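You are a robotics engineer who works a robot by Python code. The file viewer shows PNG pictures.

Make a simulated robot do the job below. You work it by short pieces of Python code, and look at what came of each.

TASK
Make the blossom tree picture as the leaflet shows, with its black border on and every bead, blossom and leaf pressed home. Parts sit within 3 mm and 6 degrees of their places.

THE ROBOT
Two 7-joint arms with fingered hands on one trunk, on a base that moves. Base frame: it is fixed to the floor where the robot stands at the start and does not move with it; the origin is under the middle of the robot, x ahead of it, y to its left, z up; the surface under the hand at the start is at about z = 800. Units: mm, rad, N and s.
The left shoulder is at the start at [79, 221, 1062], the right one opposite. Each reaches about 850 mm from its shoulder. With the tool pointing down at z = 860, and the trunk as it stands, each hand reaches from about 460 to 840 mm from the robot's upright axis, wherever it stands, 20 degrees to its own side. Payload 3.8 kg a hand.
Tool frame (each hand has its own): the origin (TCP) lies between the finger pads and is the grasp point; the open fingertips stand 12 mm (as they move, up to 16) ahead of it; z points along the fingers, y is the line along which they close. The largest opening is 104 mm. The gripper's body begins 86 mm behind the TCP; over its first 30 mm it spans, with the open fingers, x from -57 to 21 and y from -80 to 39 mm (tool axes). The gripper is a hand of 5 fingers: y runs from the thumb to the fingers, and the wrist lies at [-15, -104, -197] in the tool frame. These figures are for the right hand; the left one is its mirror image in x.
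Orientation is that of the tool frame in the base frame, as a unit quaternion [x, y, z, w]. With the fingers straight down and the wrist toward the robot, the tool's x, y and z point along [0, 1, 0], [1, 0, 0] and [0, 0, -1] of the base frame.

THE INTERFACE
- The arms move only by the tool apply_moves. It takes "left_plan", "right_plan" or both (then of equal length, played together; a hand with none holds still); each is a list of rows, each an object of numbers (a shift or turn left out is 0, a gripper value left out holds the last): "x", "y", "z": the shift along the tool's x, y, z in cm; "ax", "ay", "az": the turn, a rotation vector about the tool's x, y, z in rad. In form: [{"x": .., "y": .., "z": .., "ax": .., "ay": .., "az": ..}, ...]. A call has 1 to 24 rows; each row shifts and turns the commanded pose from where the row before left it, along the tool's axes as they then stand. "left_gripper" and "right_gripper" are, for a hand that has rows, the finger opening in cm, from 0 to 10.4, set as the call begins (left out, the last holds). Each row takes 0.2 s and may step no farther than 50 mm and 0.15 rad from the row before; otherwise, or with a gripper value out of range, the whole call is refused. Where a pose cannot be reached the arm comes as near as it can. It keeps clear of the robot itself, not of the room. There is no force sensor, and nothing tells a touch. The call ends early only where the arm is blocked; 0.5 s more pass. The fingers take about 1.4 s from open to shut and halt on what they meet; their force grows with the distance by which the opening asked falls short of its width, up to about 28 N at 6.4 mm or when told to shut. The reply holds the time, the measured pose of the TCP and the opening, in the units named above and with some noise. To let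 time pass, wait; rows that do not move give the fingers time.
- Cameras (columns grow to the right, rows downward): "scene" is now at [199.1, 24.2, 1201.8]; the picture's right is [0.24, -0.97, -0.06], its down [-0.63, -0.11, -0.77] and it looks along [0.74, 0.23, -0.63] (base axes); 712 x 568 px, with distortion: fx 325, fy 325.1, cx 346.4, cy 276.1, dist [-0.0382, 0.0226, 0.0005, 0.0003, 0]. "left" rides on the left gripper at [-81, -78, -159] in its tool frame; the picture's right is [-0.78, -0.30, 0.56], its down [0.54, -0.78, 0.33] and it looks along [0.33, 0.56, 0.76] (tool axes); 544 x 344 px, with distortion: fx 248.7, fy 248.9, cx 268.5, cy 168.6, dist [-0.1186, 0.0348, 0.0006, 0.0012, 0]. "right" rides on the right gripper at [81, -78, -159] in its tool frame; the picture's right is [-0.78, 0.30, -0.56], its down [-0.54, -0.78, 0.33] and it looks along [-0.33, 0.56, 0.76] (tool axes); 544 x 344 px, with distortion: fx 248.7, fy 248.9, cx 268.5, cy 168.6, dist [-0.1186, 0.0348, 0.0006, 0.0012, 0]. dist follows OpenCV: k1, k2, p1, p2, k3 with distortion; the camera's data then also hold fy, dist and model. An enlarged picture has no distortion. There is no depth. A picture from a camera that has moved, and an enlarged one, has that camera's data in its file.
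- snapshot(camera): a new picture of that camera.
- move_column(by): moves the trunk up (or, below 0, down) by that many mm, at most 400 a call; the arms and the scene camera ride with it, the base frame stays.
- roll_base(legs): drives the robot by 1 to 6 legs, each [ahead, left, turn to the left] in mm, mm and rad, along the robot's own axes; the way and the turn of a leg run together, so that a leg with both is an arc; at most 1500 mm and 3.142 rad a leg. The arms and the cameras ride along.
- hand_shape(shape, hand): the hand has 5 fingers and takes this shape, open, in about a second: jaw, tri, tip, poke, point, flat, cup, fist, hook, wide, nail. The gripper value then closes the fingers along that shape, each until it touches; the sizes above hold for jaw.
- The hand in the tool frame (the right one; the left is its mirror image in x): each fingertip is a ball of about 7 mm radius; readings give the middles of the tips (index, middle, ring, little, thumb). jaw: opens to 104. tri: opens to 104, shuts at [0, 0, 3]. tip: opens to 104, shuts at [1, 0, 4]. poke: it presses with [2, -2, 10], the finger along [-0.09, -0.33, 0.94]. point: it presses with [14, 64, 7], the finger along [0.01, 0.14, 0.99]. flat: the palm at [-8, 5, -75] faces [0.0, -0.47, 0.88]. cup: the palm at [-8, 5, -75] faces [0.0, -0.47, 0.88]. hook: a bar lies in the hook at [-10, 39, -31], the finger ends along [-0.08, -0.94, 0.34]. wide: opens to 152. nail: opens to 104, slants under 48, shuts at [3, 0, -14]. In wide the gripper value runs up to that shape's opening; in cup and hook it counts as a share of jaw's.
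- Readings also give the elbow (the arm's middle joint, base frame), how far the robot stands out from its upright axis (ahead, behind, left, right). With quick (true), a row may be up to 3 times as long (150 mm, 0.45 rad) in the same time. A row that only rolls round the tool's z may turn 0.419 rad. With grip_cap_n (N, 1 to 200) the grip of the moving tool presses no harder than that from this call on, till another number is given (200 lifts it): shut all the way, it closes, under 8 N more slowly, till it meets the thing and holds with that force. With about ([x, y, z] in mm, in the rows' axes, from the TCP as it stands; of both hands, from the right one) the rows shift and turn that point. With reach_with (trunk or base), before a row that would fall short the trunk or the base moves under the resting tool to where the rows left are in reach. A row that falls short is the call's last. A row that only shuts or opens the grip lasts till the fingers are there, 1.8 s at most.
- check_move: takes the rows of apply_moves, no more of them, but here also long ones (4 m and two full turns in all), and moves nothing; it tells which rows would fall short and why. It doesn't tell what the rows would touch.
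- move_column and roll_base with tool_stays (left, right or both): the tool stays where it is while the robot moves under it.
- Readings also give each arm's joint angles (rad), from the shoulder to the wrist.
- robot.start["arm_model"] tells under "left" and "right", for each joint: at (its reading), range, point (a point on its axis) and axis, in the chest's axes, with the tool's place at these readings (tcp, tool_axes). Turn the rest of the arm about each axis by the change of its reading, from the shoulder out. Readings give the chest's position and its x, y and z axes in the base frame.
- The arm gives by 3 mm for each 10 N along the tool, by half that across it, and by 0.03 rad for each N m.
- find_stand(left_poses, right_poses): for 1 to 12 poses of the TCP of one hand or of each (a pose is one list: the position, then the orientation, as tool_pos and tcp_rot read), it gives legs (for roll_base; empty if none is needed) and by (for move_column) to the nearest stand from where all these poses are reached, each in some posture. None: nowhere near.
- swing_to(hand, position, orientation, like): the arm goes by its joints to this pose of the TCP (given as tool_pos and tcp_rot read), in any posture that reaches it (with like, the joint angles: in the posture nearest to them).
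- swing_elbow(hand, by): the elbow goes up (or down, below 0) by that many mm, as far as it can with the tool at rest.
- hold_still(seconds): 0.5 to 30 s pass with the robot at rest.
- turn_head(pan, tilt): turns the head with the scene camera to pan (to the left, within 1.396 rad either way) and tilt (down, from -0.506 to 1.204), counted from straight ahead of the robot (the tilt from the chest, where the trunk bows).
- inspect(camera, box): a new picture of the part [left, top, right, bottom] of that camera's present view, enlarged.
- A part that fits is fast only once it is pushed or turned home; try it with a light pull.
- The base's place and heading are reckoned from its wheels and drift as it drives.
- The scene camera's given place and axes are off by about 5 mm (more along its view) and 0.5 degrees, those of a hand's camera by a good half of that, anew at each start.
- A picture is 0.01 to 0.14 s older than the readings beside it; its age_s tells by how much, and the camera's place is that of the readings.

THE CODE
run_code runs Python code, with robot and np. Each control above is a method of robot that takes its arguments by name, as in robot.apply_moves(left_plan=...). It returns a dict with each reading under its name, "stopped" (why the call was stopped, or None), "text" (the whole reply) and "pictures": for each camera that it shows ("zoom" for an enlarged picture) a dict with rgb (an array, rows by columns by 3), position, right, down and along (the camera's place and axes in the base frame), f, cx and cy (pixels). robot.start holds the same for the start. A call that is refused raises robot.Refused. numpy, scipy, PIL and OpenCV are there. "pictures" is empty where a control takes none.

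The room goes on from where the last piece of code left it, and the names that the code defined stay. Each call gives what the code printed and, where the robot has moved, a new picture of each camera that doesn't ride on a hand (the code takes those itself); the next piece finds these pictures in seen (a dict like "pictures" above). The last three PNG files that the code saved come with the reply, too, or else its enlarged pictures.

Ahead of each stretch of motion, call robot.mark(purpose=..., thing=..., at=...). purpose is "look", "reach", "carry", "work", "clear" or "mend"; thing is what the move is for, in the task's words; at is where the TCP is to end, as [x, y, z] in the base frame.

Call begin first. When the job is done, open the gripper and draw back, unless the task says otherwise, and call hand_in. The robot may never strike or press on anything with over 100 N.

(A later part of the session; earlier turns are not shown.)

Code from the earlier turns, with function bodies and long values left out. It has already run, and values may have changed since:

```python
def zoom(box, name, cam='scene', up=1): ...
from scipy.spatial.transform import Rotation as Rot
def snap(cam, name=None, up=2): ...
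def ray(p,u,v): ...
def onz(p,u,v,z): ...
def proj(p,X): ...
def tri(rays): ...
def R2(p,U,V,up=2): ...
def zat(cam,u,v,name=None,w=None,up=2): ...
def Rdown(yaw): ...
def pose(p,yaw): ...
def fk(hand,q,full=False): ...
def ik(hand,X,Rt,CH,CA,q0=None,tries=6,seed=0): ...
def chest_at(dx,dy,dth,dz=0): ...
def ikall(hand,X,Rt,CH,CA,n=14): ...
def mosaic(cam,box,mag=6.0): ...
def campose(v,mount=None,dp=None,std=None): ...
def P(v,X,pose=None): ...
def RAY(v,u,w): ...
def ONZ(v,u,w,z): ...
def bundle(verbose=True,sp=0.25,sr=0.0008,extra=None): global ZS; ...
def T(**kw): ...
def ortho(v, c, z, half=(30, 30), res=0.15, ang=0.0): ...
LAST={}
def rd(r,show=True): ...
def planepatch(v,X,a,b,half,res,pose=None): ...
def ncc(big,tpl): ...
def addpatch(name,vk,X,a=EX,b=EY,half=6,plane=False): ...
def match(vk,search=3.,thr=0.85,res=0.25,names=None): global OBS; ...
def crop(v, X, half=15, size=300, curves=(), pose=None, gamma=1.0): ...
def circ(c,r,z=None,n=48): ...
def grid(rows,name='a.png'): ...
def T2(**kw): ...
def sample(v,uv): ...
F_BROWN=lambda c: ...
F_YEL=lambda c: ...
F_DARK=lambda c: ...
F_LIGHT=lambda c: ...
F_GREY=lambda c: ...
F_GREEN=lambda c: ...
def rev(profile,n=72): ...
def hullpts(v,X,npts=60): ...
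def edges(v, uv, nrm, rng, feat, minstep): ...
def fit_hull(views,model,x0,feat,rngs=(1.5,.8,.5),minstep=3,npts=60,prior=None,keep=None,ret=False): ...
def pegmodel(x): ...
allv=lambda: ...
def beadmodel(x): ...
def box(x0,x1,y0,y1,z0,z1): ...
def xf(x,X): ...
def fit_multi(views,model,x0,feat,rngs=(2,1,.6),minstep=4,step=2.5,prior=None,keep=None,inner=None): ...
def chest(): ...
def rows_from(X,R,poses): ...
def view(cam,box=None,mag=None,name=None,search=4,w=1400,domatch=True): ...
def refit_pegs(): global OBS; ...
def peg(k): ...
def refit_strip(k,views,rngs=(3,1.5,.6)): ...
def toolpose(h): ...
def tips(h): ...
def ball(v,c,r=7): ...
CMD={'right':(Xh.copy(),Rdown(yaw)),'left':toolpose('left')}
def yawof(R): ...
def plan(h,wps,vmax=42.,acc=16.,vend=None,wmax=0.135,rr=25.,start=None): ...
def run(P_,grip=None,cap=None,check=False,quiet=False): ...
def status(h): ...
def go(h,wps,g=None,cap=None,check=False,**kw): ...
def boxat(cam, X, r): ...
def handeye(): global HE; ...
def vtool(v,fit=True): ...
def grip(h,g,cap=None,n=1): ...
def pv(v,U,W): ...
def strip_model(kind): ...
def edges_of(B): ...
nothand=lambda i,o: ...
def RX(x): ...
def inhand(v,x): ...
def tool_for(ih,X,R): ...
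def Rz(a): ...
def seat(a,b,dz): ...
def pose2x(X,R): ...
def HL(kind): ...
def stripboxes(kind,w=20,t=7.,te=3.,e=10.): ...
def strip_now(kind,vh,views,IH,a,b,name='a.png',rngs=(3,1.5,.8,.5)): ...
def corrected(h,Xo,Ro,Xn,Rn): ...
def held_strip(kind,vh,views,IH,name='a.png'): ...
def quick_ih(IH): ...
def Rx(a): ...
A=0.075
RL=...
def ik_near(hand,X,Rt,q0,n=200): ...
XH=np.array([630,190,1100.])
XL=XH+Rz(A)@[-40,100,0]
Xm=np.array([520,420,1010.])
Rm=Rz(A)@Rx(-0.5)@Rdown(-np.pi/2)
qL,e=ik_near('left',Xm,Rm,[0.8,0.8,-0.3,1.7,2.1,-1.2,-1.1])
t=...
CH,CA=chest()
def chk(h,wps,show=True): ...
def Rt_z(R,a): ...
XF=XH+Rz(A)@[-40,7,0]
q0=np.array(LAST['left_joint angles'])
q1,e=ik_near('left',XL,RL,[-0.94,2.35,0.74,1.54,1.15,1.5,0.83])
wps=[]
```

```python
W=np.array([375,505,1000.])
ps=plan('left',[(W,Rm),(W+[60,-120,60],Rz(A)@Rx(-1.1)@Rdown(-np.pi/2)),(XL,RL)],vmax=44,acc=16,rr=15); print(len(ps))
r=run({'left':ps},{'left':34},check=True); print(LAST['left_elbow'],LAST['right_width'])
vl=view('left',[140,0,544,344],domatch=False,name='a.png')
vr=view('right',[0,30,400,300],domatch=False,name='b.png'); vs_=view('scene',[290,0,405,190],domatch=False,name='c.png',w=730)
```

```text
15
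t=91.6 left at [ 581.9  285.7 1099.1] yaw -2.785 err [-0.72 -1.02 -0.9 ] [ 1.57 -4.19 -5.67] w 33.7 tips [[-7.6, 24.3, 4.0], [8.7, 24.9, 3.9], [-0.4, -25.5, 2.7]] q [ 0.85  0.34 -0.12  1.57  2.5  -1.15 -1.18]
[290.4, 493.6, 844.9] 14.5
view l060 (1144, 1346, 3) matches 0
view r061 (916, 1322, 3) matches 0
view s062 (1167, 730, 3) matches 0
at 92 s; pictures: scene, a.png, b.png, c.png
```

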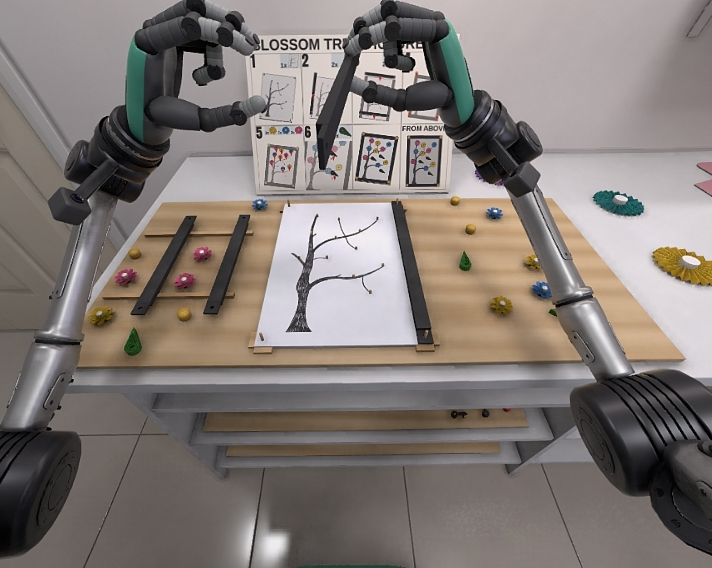

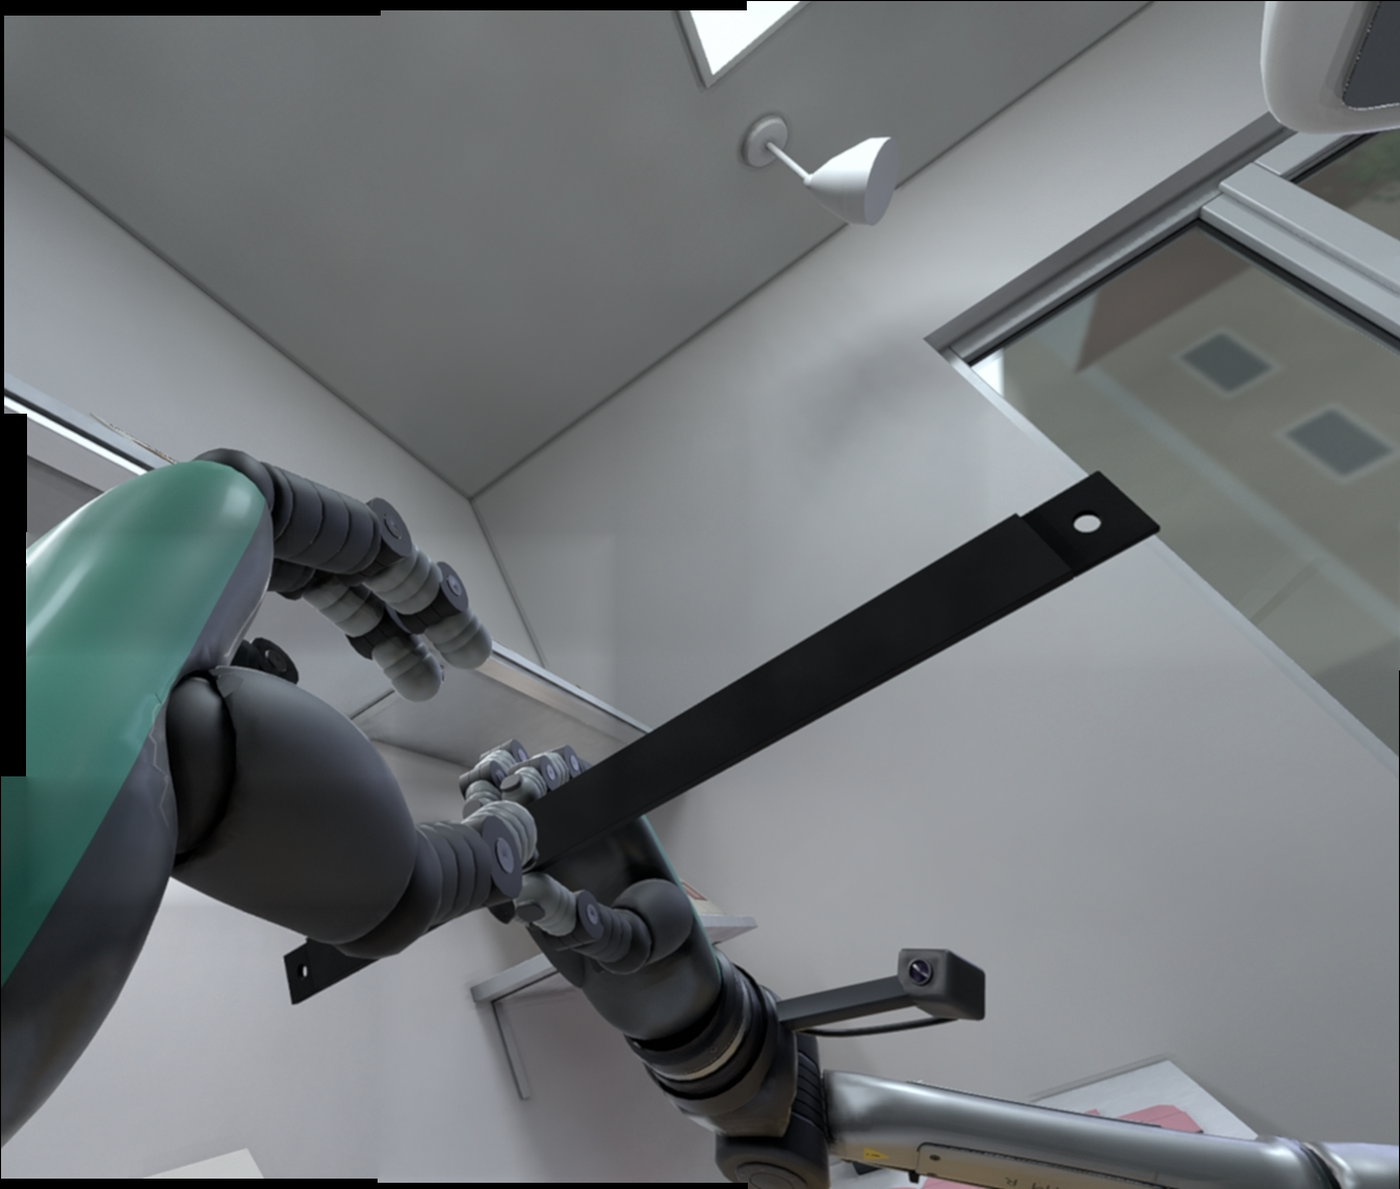

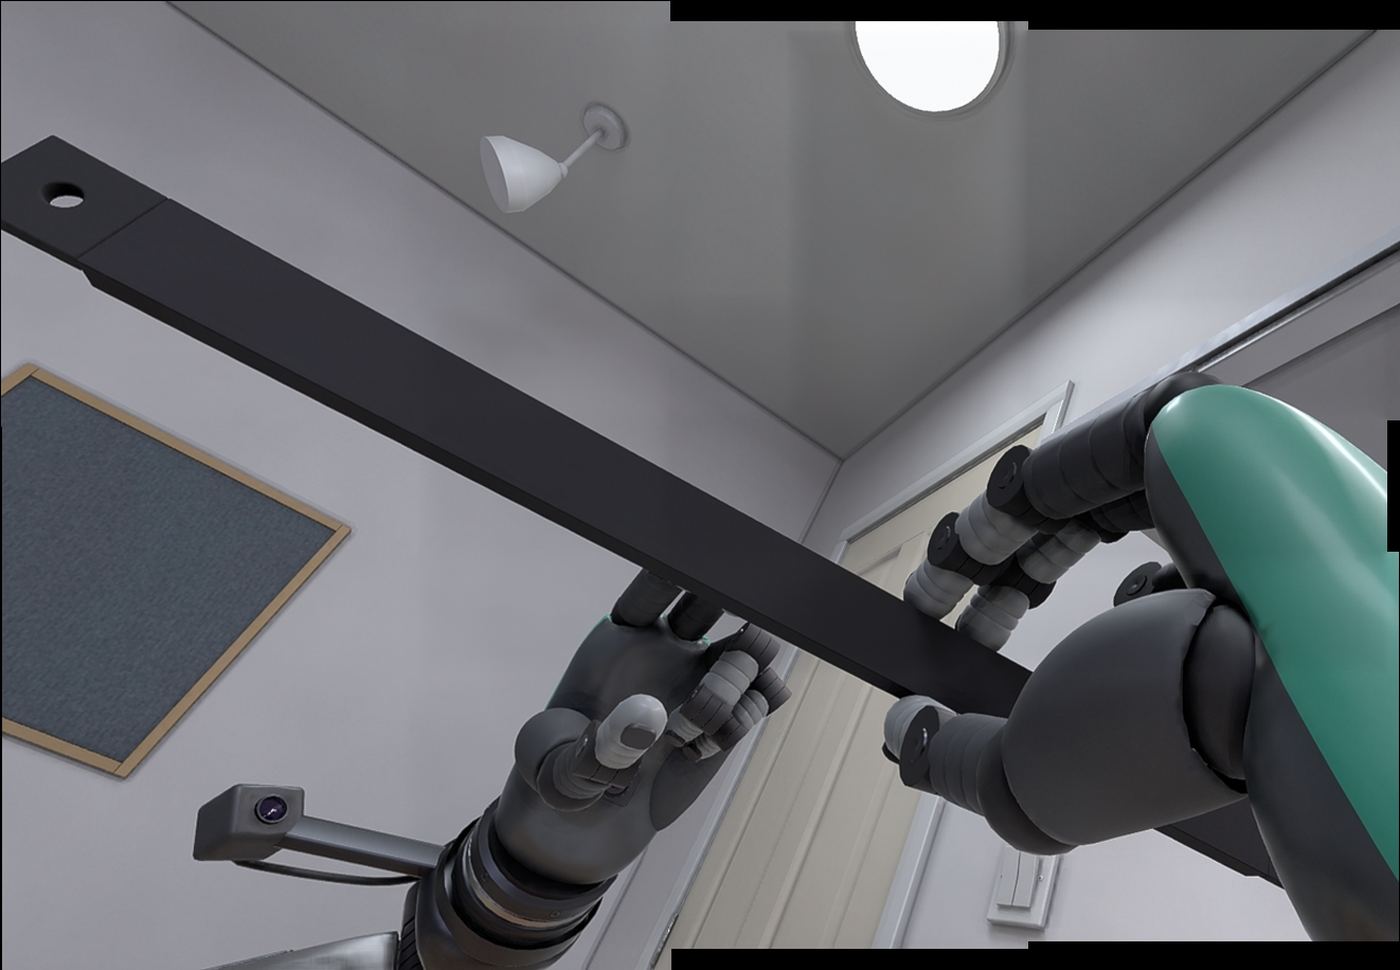

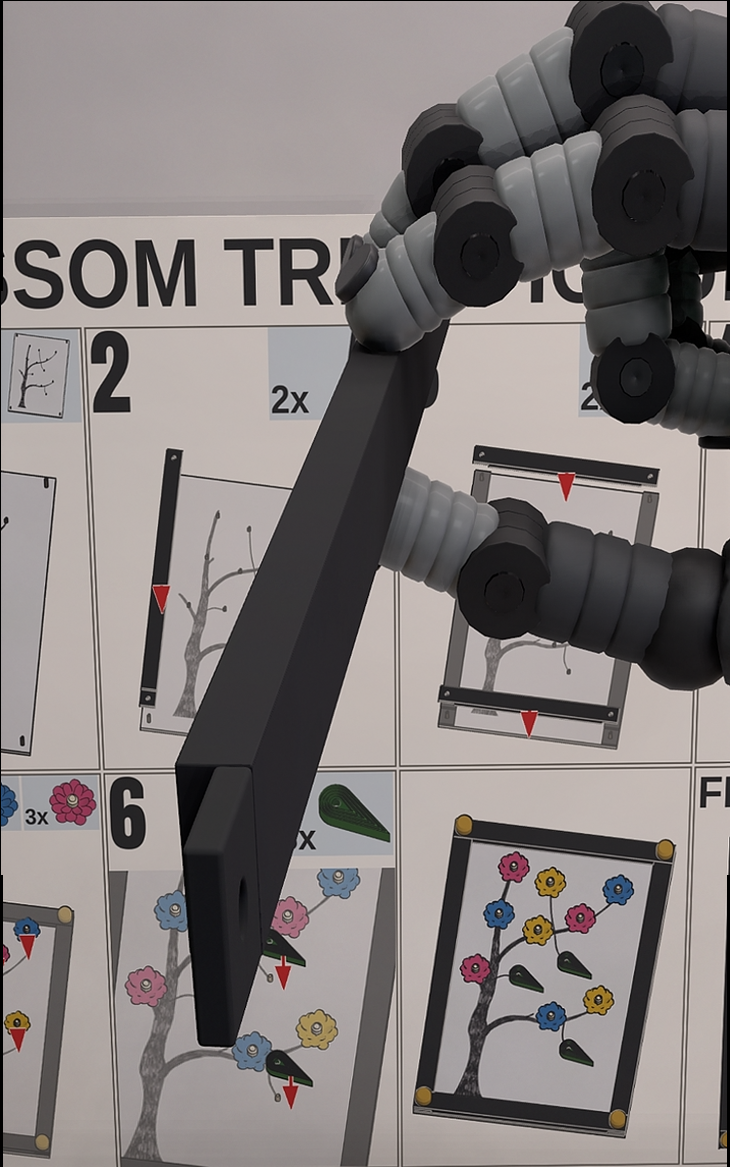

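```python
match(vs_['key']); bundle(False)
def at_dist(v,uv,h0,L):
    o,d=RAY(v,*uv); b=(o-h0)@d; return o+(-b+np.sqrt(b*b-((o-h0)@(o-h0)-L*L)))*d
hn,e=tri([RAY(vl,*pv(vl,1087,523)),RAY(vr,*pv(vr,66,199))]); hf=at_dist(vl,pv(vl,304,970),hn,313); print(hn,e,hf); d=hf-hn
x0=[*((hn+hf)/2-[0,1.5,0]),np.arctan2(d[1],d[0]),-np.arcsin(d[2]/313),-np.pi/2]
x,e,n=fit_multi([vl,vr,vs_],strip_model('L'),x0,F_DARK,rngs=(3,2,1,.6),inner=nothand); print(x.round(4).tolist(),e,n)
E=edges_of(strip_model('L')(x)); Hs=xf(x,np.array([[-HL('L'),0,0],[20,0,0],[HL('L'),0,0]]))
grid([[crop(v,X,25,380,E,gamma=.6)[0] for X in Hs] for v in (vl,vr,vs_)],'a.png')
print('R',inhand(vr,x)); print('L',inhand(vl,x))
Xt,Rt=vtool(vl); print('L actual-cmd',Xt-CMD['left'][0],Rot.from_matrix(Rt@CMD['left'][1].T).as_rotvec()*1e3)
```

```text
[ 438.12  200.13 1096.91] [np.float64(1.3141717111687967), np.float64(1.3141717111689568)] [ 750.93  189.73 1099.74]
[595.7954, 193.6574, 1097.1817, -0.0372, -0.0077, -1.6361] 0.05150770485913777 [12, 16, 18, 128, 31, 0, 180, 23, 9]
R (array([35.64, -0.73,  5.43]), array([[-0.99, -0.  , -0.11],
       [ 0.01, -1.  , -0.06],
       [-0.11, -0.06,  0.99]]))
L (array([ 5.57, -4.43, 93.98]), array([[ 0.99, -0.  ,  0.11],
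       [ 0.  , -1.  , -0.07],
       [ 0.11,  0.07, -0.99]]))
L actual-cmd [1.06 0.28 1.91] [ 3.67 -3.49 -5.36]
at 92 s; pictures: a.png
```

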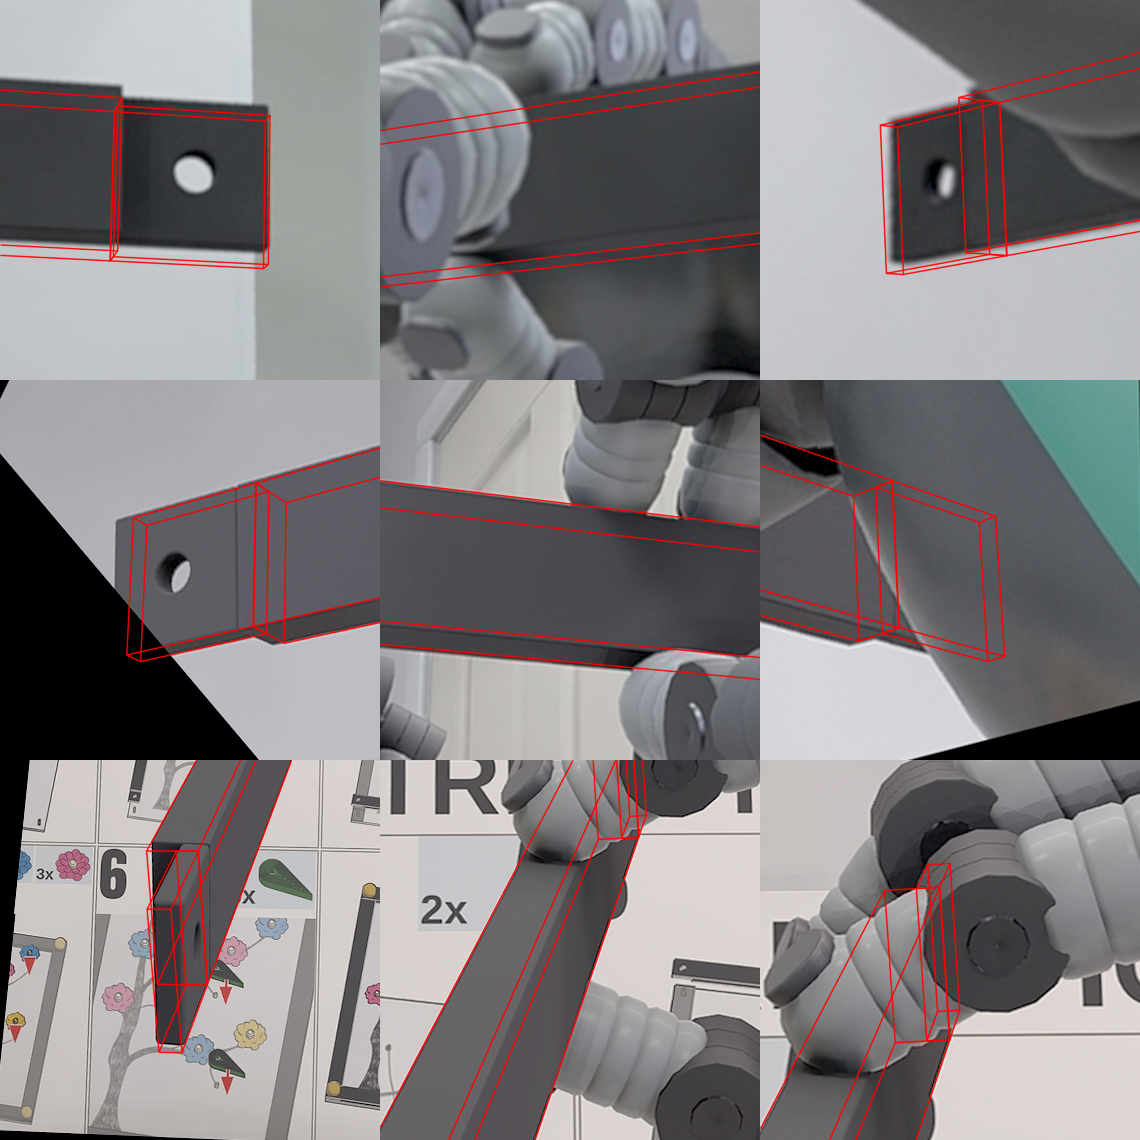

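```python
xs={}
for nm,v in (('L',vl),('R',vr),('S',vs_)):
    xx,e,n=fit_multi([v],strip_model('L'),x,F_DARK,rngs=(4,3,2,1,.6),inner=nothand,prior=lambda y:np.r_[(y[:3]-x[:3])*0.03,(y[3:]-x[3:])*[3,3,3]]); xs[nm]=xx; print(nm,xx.round(4).tolist(),round(e,3),n)
grid([[crop(v,X,25,380,edges_of(strip_model('L')(xs[nm])),gamma=.6)[0] for X in Hs] for nm,v in (('L',vl),('R',vr),('S',vs_))],'a.png')
print(inhand(vl,xs['L']),inhand(vr,xs['R']))
```

```text
L [594.5699, 190.9875, 1099.2411, -0.0217, -0.0007, -1.5704] 0.042 [151, 56, 52]
R [594.5103, 192.1635, 1096.0209, -0.0353, -0.005, -1.5831] 0.028 [161, 37, 10]
S [587.3118, 192.0269, 1101.4889, -0.0379, -0.0095, -1.5862] 0.024 [174, 21, 3]
(array([ 4.17, -2.35, 96.55]), array([[ 1.  , -0.  ,  0.09],
       [-0.  , -1.  , -0.  ],
       [ 0.09,  0.  , -1.  ]])) (array([37.03, -1.89,  4.04]), array([[-0.99, -0.  , -0.11],
       [ 0.01, -1.  , -0.01],
       [-0.11, -0.01,  0.99]]))
at 92 s; pictures: a.png
```

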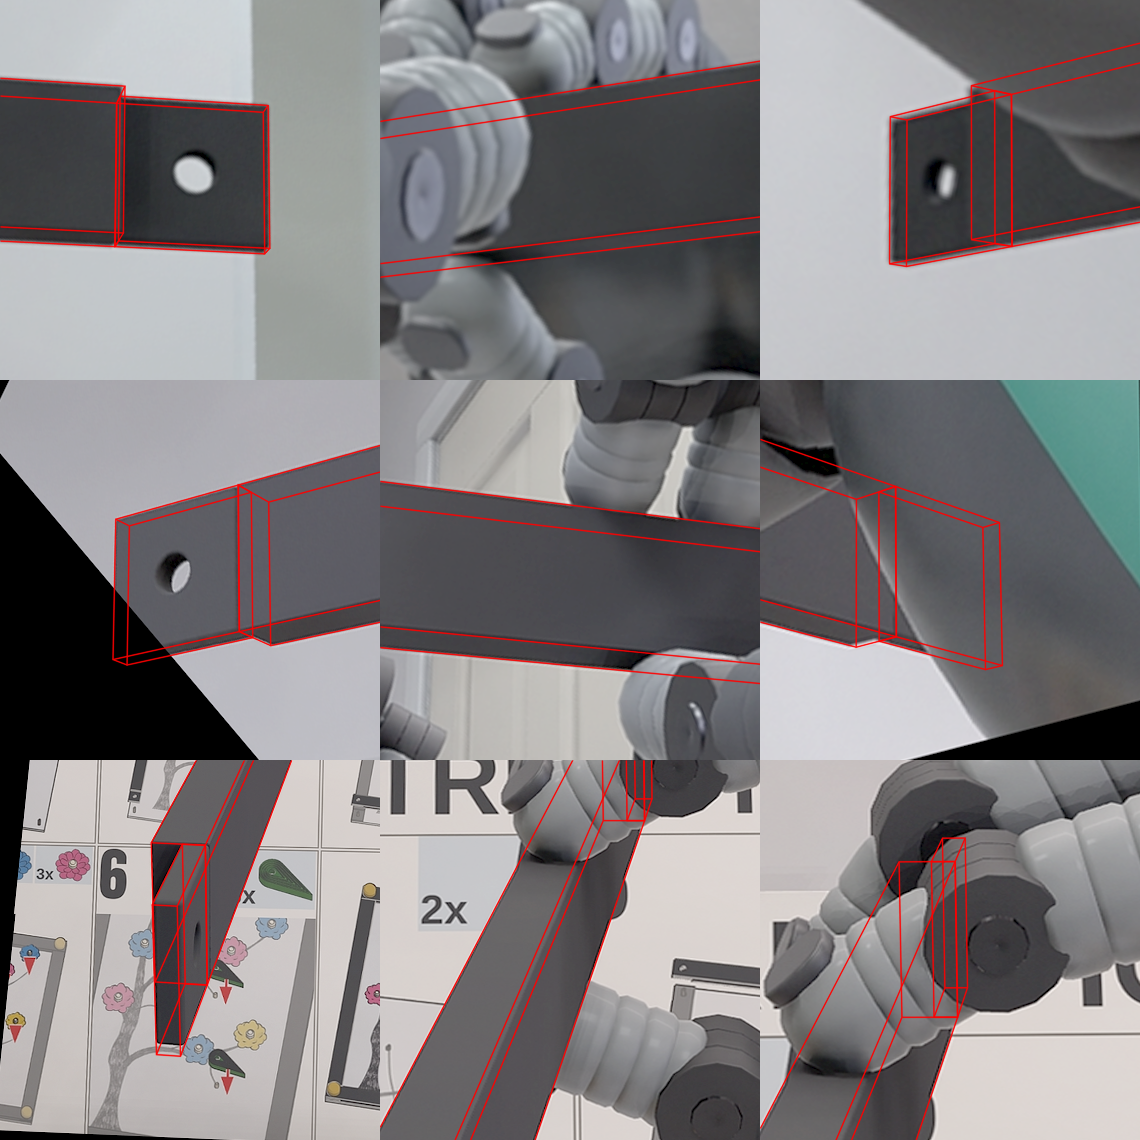

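```python
xs_=np.array([594.5,191.6,1098.5,-0.030,-0.003,-1.578]); Rs=RX(xs_)
Rg=Rs@Rdown(-np.pi/2); Xg=xs_[:3]+Rs@[-3,-1.0,7.1]-[0.5,0,0.8]; print(Xg)
robot.mark(purpose='mend',thing='fallen long black border strip',at=Xg.tolist())
r=go('left',[(Xg+Rs@[0,0,25],Rg),(Xg,Rg)],vmax=20,acc=8,vend=3,wmax=0.05,rr=10,check=True); print(LAST['left_elbow'],LAST['right_width'])
vl=view('left',[140,0,544,344],domatch=False,name='a.png'); vs_=view('scene',[290,0,405,190],domatch=False,name='c.png',w=730)
Xt,Rt=vtool(vl)
xL,e,n=fit_multi([vl],strip_model('L'),xs['L'],F_DARK,rngs=(5,3,2,1,.6),inner=nothand,prior=lambda y:np.r_[(y[:3]-xs_[:3])*0.03,(y[3:]-xs_[3:])*[3,3,3]]); print(xL.round(4).tolist(),e,n,inhand(vl,xL))
```

```text
[ 591.21  198.79 1098.64]
t=93.7 left at [ 592.6  198.1 1099.7] yaw 1.801 err [ 1.39 -0.69  1.06] [1.61 1.45 0.31] w 33.7 tips [[-7.6, 24.3, 4.0], [8.7, 24.9, 3.9], [-0.4, -25.5, 2.7]] q [ 0.94  0.18 -0.26  1.48  2.44 -1.13 -1.22]
[320.6, 444.7, 850.6] 14.5
view l063 (1144, 1346, 3) matches 0
view s064 (1167, 730, 3) matches 0
[594.1435, 192.0977, 1098.8389, -0.0336, -0.0041, -1.5653] 0.024123488064807325 [152, 53, 0] (array([ 1.52, -2.19,  7.24]), array([[ 1.  ,  0.  ,  0.  ],
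       [ 0.  , -1.  ,  0.01],
       [ 0.  , -0.01, -1.  ]]))
at 94 s; pictures: scene, a.png, c.png
```

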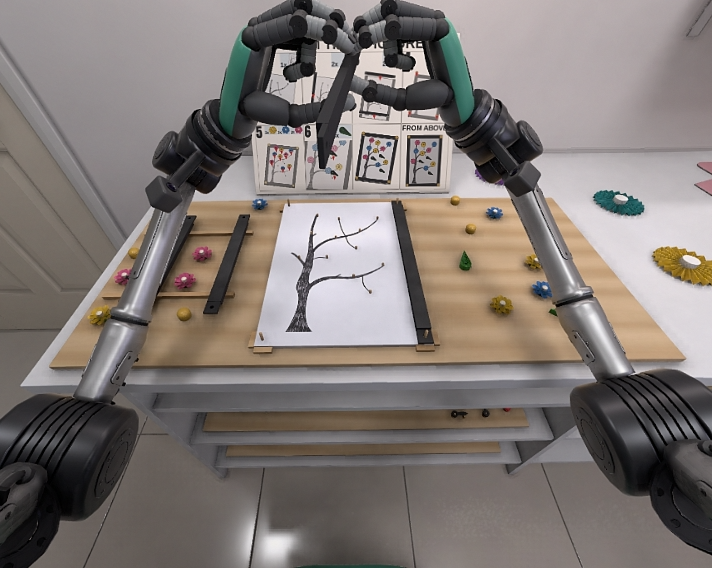

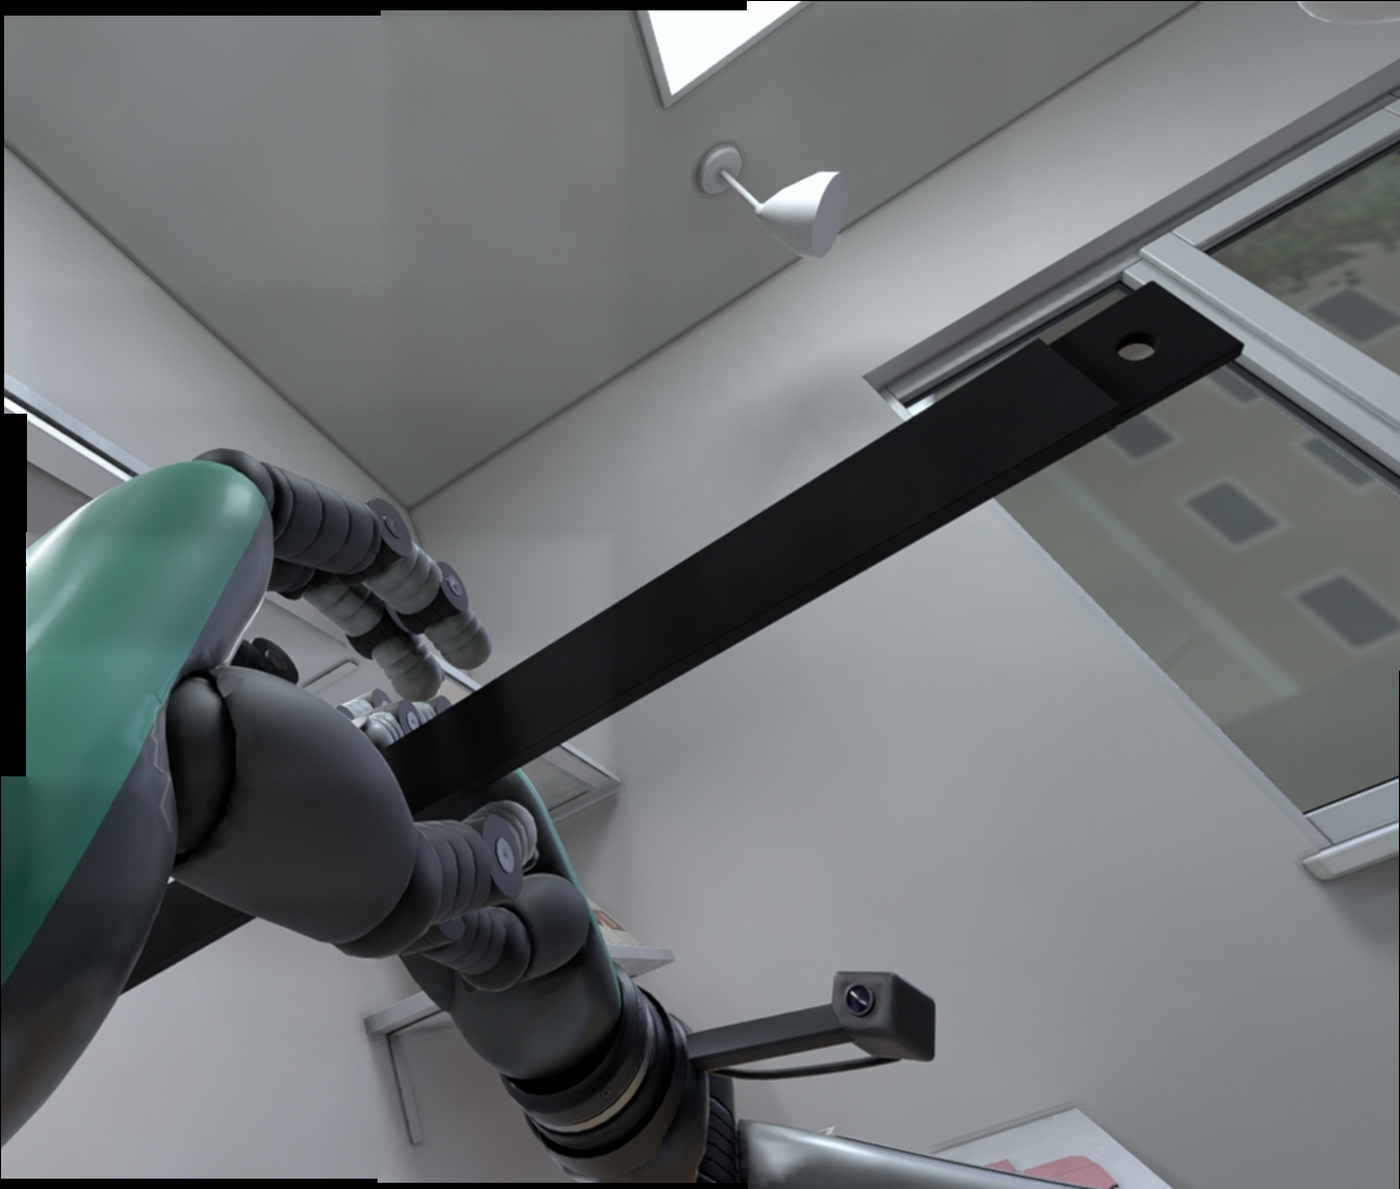

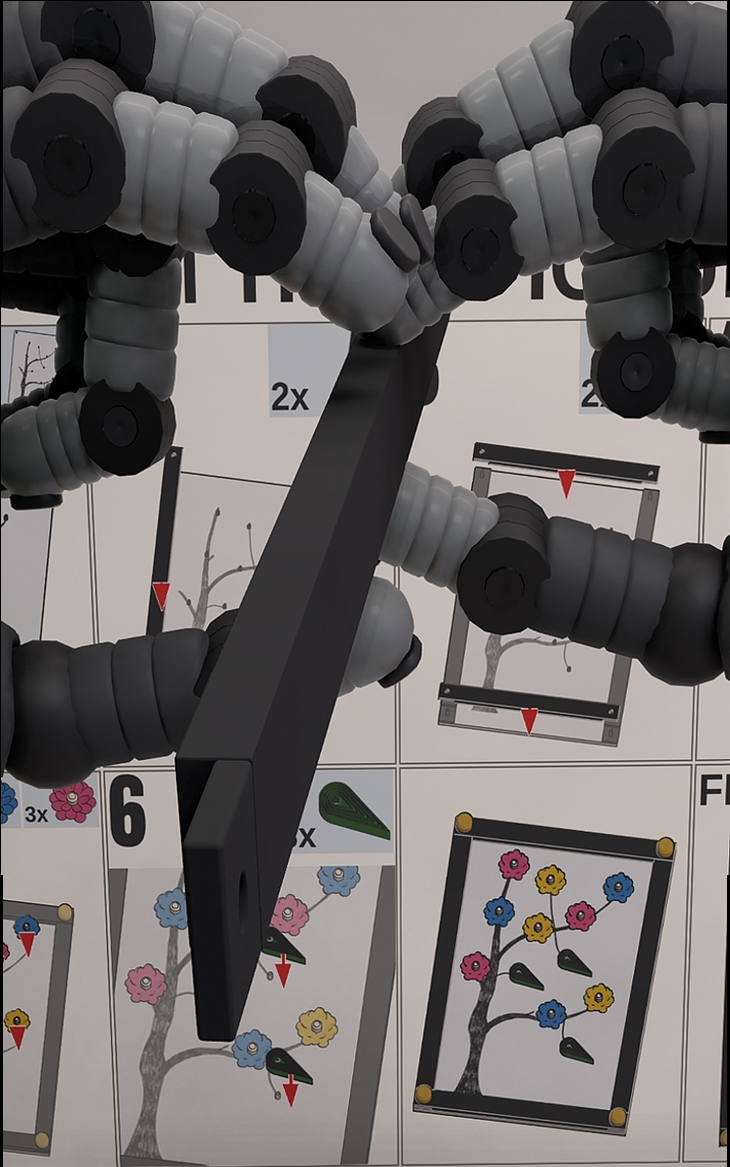

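```python
IHL=inhand(vl,xL)
X,R=CMD['left']
r=run({'left':[(X+R@[0,-1.2,0],R)]*1},{'left':16.5})
r=run({'left':[CMD['left']]*2}); print(LAST['right_width'])
vl=view('left',[140,0,544,344],domatch=False); vs_=view('scene',[290,0,405,190],domatch=False,name='c.png',w=730)
def left_only(vl,IH):
    Xt,Rt=vtool(vl); x0=pose2x(Xt+Rt@IH[0],Rt@IH[1])
    xL,e,n=fit_multi([vl],strip_model('L'),x0,F_DARK,rngs=(6,4,2,1,.6),inner=nothand,prior=lambda y:np.r_[(y[:3]-x0[:3])*0.03,(y[3:]-x0[3:])*[1,1,1]]); I2=inhand(vl,xL)
    print(xL.round(4).tolist(),round(e,3),n,I2[0],Rot.from_matrix(I2[1]@IH[1].T).as_rotvec()*1e3); return xL,I2
xL,IHL=left_only(vl,IHL)
```

```text
t=94.4 left at [ 591.1  198.3 1097.6] yaw 1.801 err [-0.12 -0.49  0.16] [1.61 1.45 0.31] w 20.8 tips [[-8.1, 18.2, 4.1], [8.2, 16.4, 3.7], [-0.1, -18.6, 4.0]] q [ 0.94  0.18 -0.26  1.48  2.44 -1.13 -1.23]
t=95.3 left at [ 591.   198.2 1097.8] yaw 2.019 err [-0.22 -0.59  0.36] [ 1.59  0.04 -1.1 ] w 17.8 tips [[-7.6, 15.9, 3.0], [8.9, 14.6, 3.7], [-1.4, -13.8, 2.6]] q [ 0.94  0.18 -0.26  1.48  2.44 -1.13 -1.23]
14.6
view l065 (1144, 1346, 3) matches 0
view s066 (1167, 730, 3) matches 0
[604.7842, 190.8429, 1100.6324, -0.2187, -0.0502, -1.9869] 0.025 [101, 35, 21] [11.48  1.4   7.63] [-423.04 -192.32    5.01]
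at 95 s; pictures: scene, c.png
```

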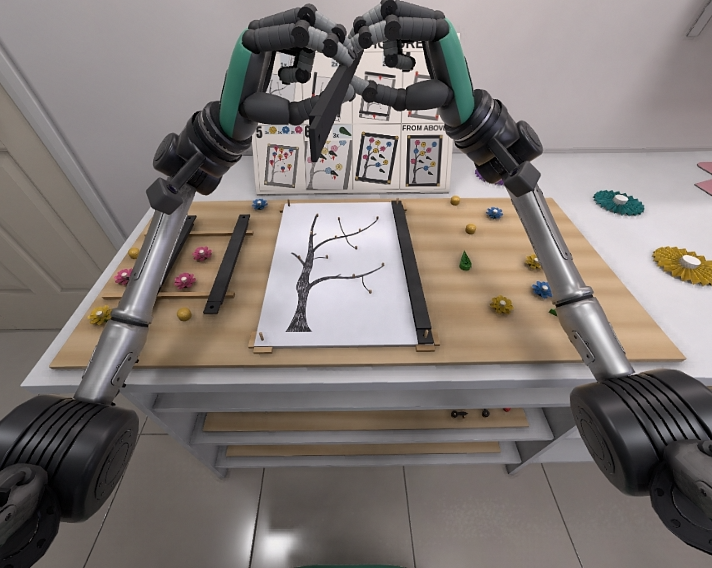

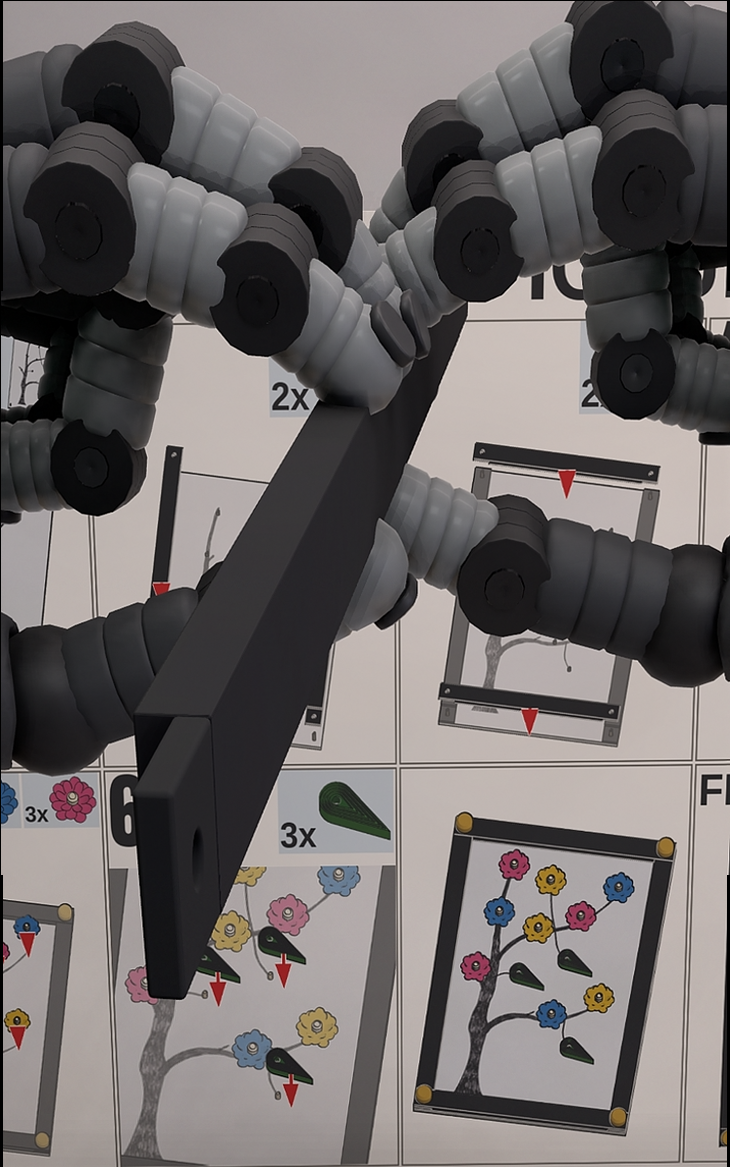

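```python
def coarse_fit(kind,views,x0,spans=(0.08,0.08),n=9,piv=0.):
    # grid search over heading and pitch about a pivot on the strip, scoring darkness inside against outside
    best=None; h=HL(kind)
    s=np.linspace(-h+12,h-12,40); 
    for da in np.linspace(-spans[0],spans[0],n):
        for db in np.linspace(-spans[1],spans[1],n):
            R0=RX(x0); R=R0@Rot.from_rotvec([0,db,da]).as_matrix(); c=x0[:3]+(R0-R)@[piv,0,0]; sc_=0
            for v in views:
                cs=[c+np.c_[s,np.full(40,y),np.full(40,z)]@R.T for y in(-10,10) for z in(0,7.1)]
                uv=np.array([P(v,C) for C in cs]); t=uv[0,-1]-uv[0,0]; t/=np.linalg.norm(t); nn=np.array([t[1],-t[0]]); d=uv@nn; k=np.arange(40)
                hi=uv[d.argmax(0),k]; lo=uv[d.argmin(0),k]; w=(d.max(0)-d.min(0))[:,None]*0.08
                f=lambda q:sample(v,q).mean(-1)
                for e_,sg in((hi,1),(lo,-1)):
                    o,i=f(e_+sg*nn*w),f(e_-sg*nn*w); sc_+=np.sum(np.clip(np.log((o+10)/(i+10)),-.7,.7)*(i>3)*(o>3))
            if best is None or sc_>best[0]: best=(sc_,pose2x(c,R))
    return best[1]
x0=coarse_fit('L',[vl,vs_],np.array([594.1,192.1,1098.8,-0.0336,-0.0041,-1.57]),n=17,piv=20); print(x0.round(3))
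xL,IHL=left_only(vl,inhand(vl,x0)); print(IHL[1])
grid([[crop(v,X,25,380,edges_of(strip_model('L')(xL)),gamma=.6)[0] for X in xf(xL,np.array([[-HL('L'),0,0],[0,0,0]]))] for v in (vl,vs_)],'a.png')
```

```text
[ 594.12  192.5  1099.4    -0.05    0.03   -1.57]
[607.657, 202.9045, 1094.9032, -0.1526, -0.0173, -2.0888] 0.098 [21, 31, 0] [13.97 -4.27 -4.54] [-520.72  -93.45    4.23]
[[ 0.99 -0.05  0.11]
 [ 0.01 -0.87 -0.49]
 [ 0.12  0.49 -0.86]]
at 95 s; pictures: a.png
```

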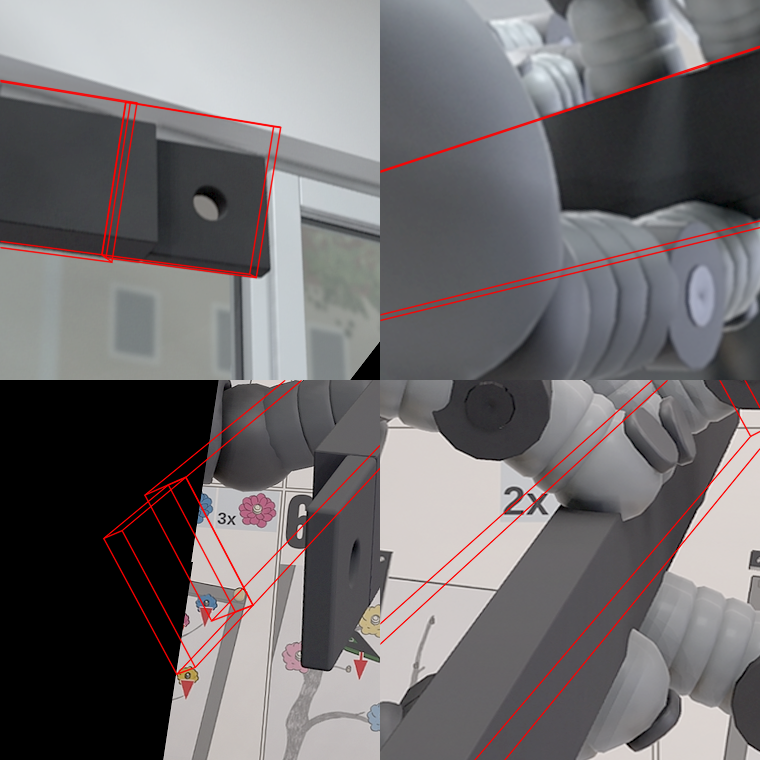

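```python
def fit_strip(kind,views,x0,coarse=(0.06,0.06),piv=0,rngs=(2,1.5,1,.6),name=None,w=(0.15,8)):
    if coarse: x0=coarse_fit(kind,views,x0,spans=coarse,n=13,piv=piv)
    x,e,n=fit_multi(views,strip_model(kind),x0,F_DARK,rngs=rngs,inner=nothand,prior=lambda y:np.r_[(y[:3]-x0[:3])*w[0],(y[3:]-x0[3:])*w[1]])
    print('strip',x[:3],x[3:].round(4).tolist(),round(e,3),n)
    if name: grid([[crop(v,X,25,400,edges_of(strip_model(kind)(x)),gamma=.6)[0] for X in xf(x,np.array([[-HL(kind),0,0],[0,0,4],[HL(kind),0,0]]))] for v in views],name)
    return x
xL=fit_strip('L',[vl,vs_],x0,coarse=None,name='a.png'); IHL=inhand(vl,xL); print(IHL)
```

```text
strip [ 595.96  194.03 1098.8 ] [-0.0574, 0.0197, -1.6057] 0.041 [152, 53, 0, 148, 18, 40]
(array([ 2.57, -0.39,  4.71]), array([[ 1.  , -0.02,  0.03],
       [-0.02, -1.  , -0.03],
       [ 0.03,  0.03, -1.  ]]))
at 95 s; pictures: a.png
```

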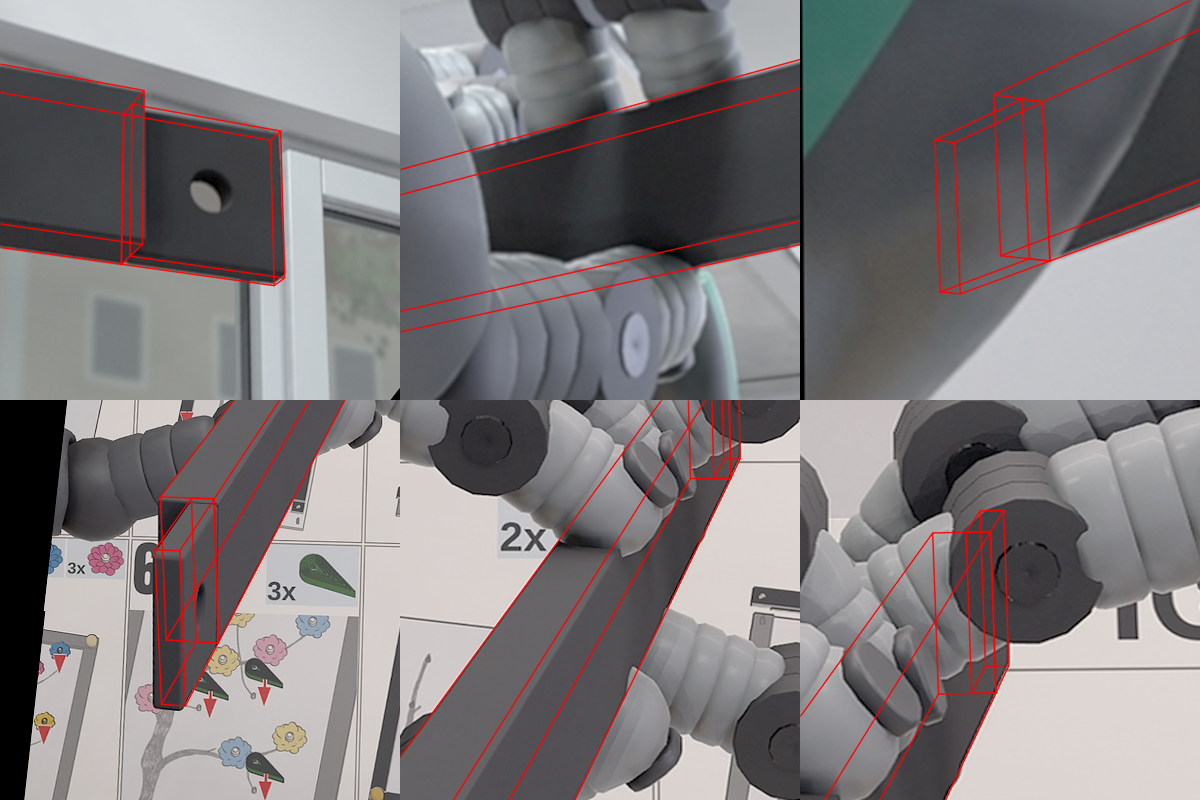

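```python
X,R=CMD['right']
robot.mark(purpose='clear',thing='long black border strip',at=(X+[0,-50,0]).tolist())
r=run({'right':[(X,R),(X,R)]+plan('right',[(X+[0,-45,0],R)],vmax=20,acc=8,vend=15)},{'right':34}); print(LAST['left_width'],LAST['left_fingertips'])
vl=view('left',[140,0,544,344],domatch=False); vs_=view('scene',[290,0,405,190],domatch=False,name='c.png',w=730)
xL=fit_strip('L',[vl,vs_],xL,name='a.png'); IHL=inhand(vl,xL); print(IHL)
```

```text
t=98.2 right at [ 630.7  143.9 1099.8] yaw -1.571 err [ 0.7 -1.1 -0.2] [ 0.   -0.   -4.31] w 33.1 tips [[9.2, 24.4, 4.5], [-8.1, 23.7, 3.3], [-0.4, -25.6, 3.1]] q [ 0.98  0.26 -0.19  1.38  2.47 -1.17 -1.24]
18.5 [[-8.1, 15.3, 4.3], [8.9, 14.6, 3.7], [25.5, -6.3, -61.3], [35.6, -6.5, -66.3], [-1.4, -15.5, 3.0]]
view l067 (1144, 1346, 3) matches 0
view s068 (1167, 730, 3) matches 0
strip [ 595.95  193.22 1097.78] [-0.0629, 0.0524, -1.593] 0.062 [152, 50, 17, 168, 18, 48]
(array([ 2.58, -1.41,  5.51]), array([[ 1.  , -0.05,  0.03],
       [-0.05, -1.  , -0.02],
       [ 0.03,  0.02, -1.  ]]))
at 98 s; pictures: scene, c.png, a.png
```

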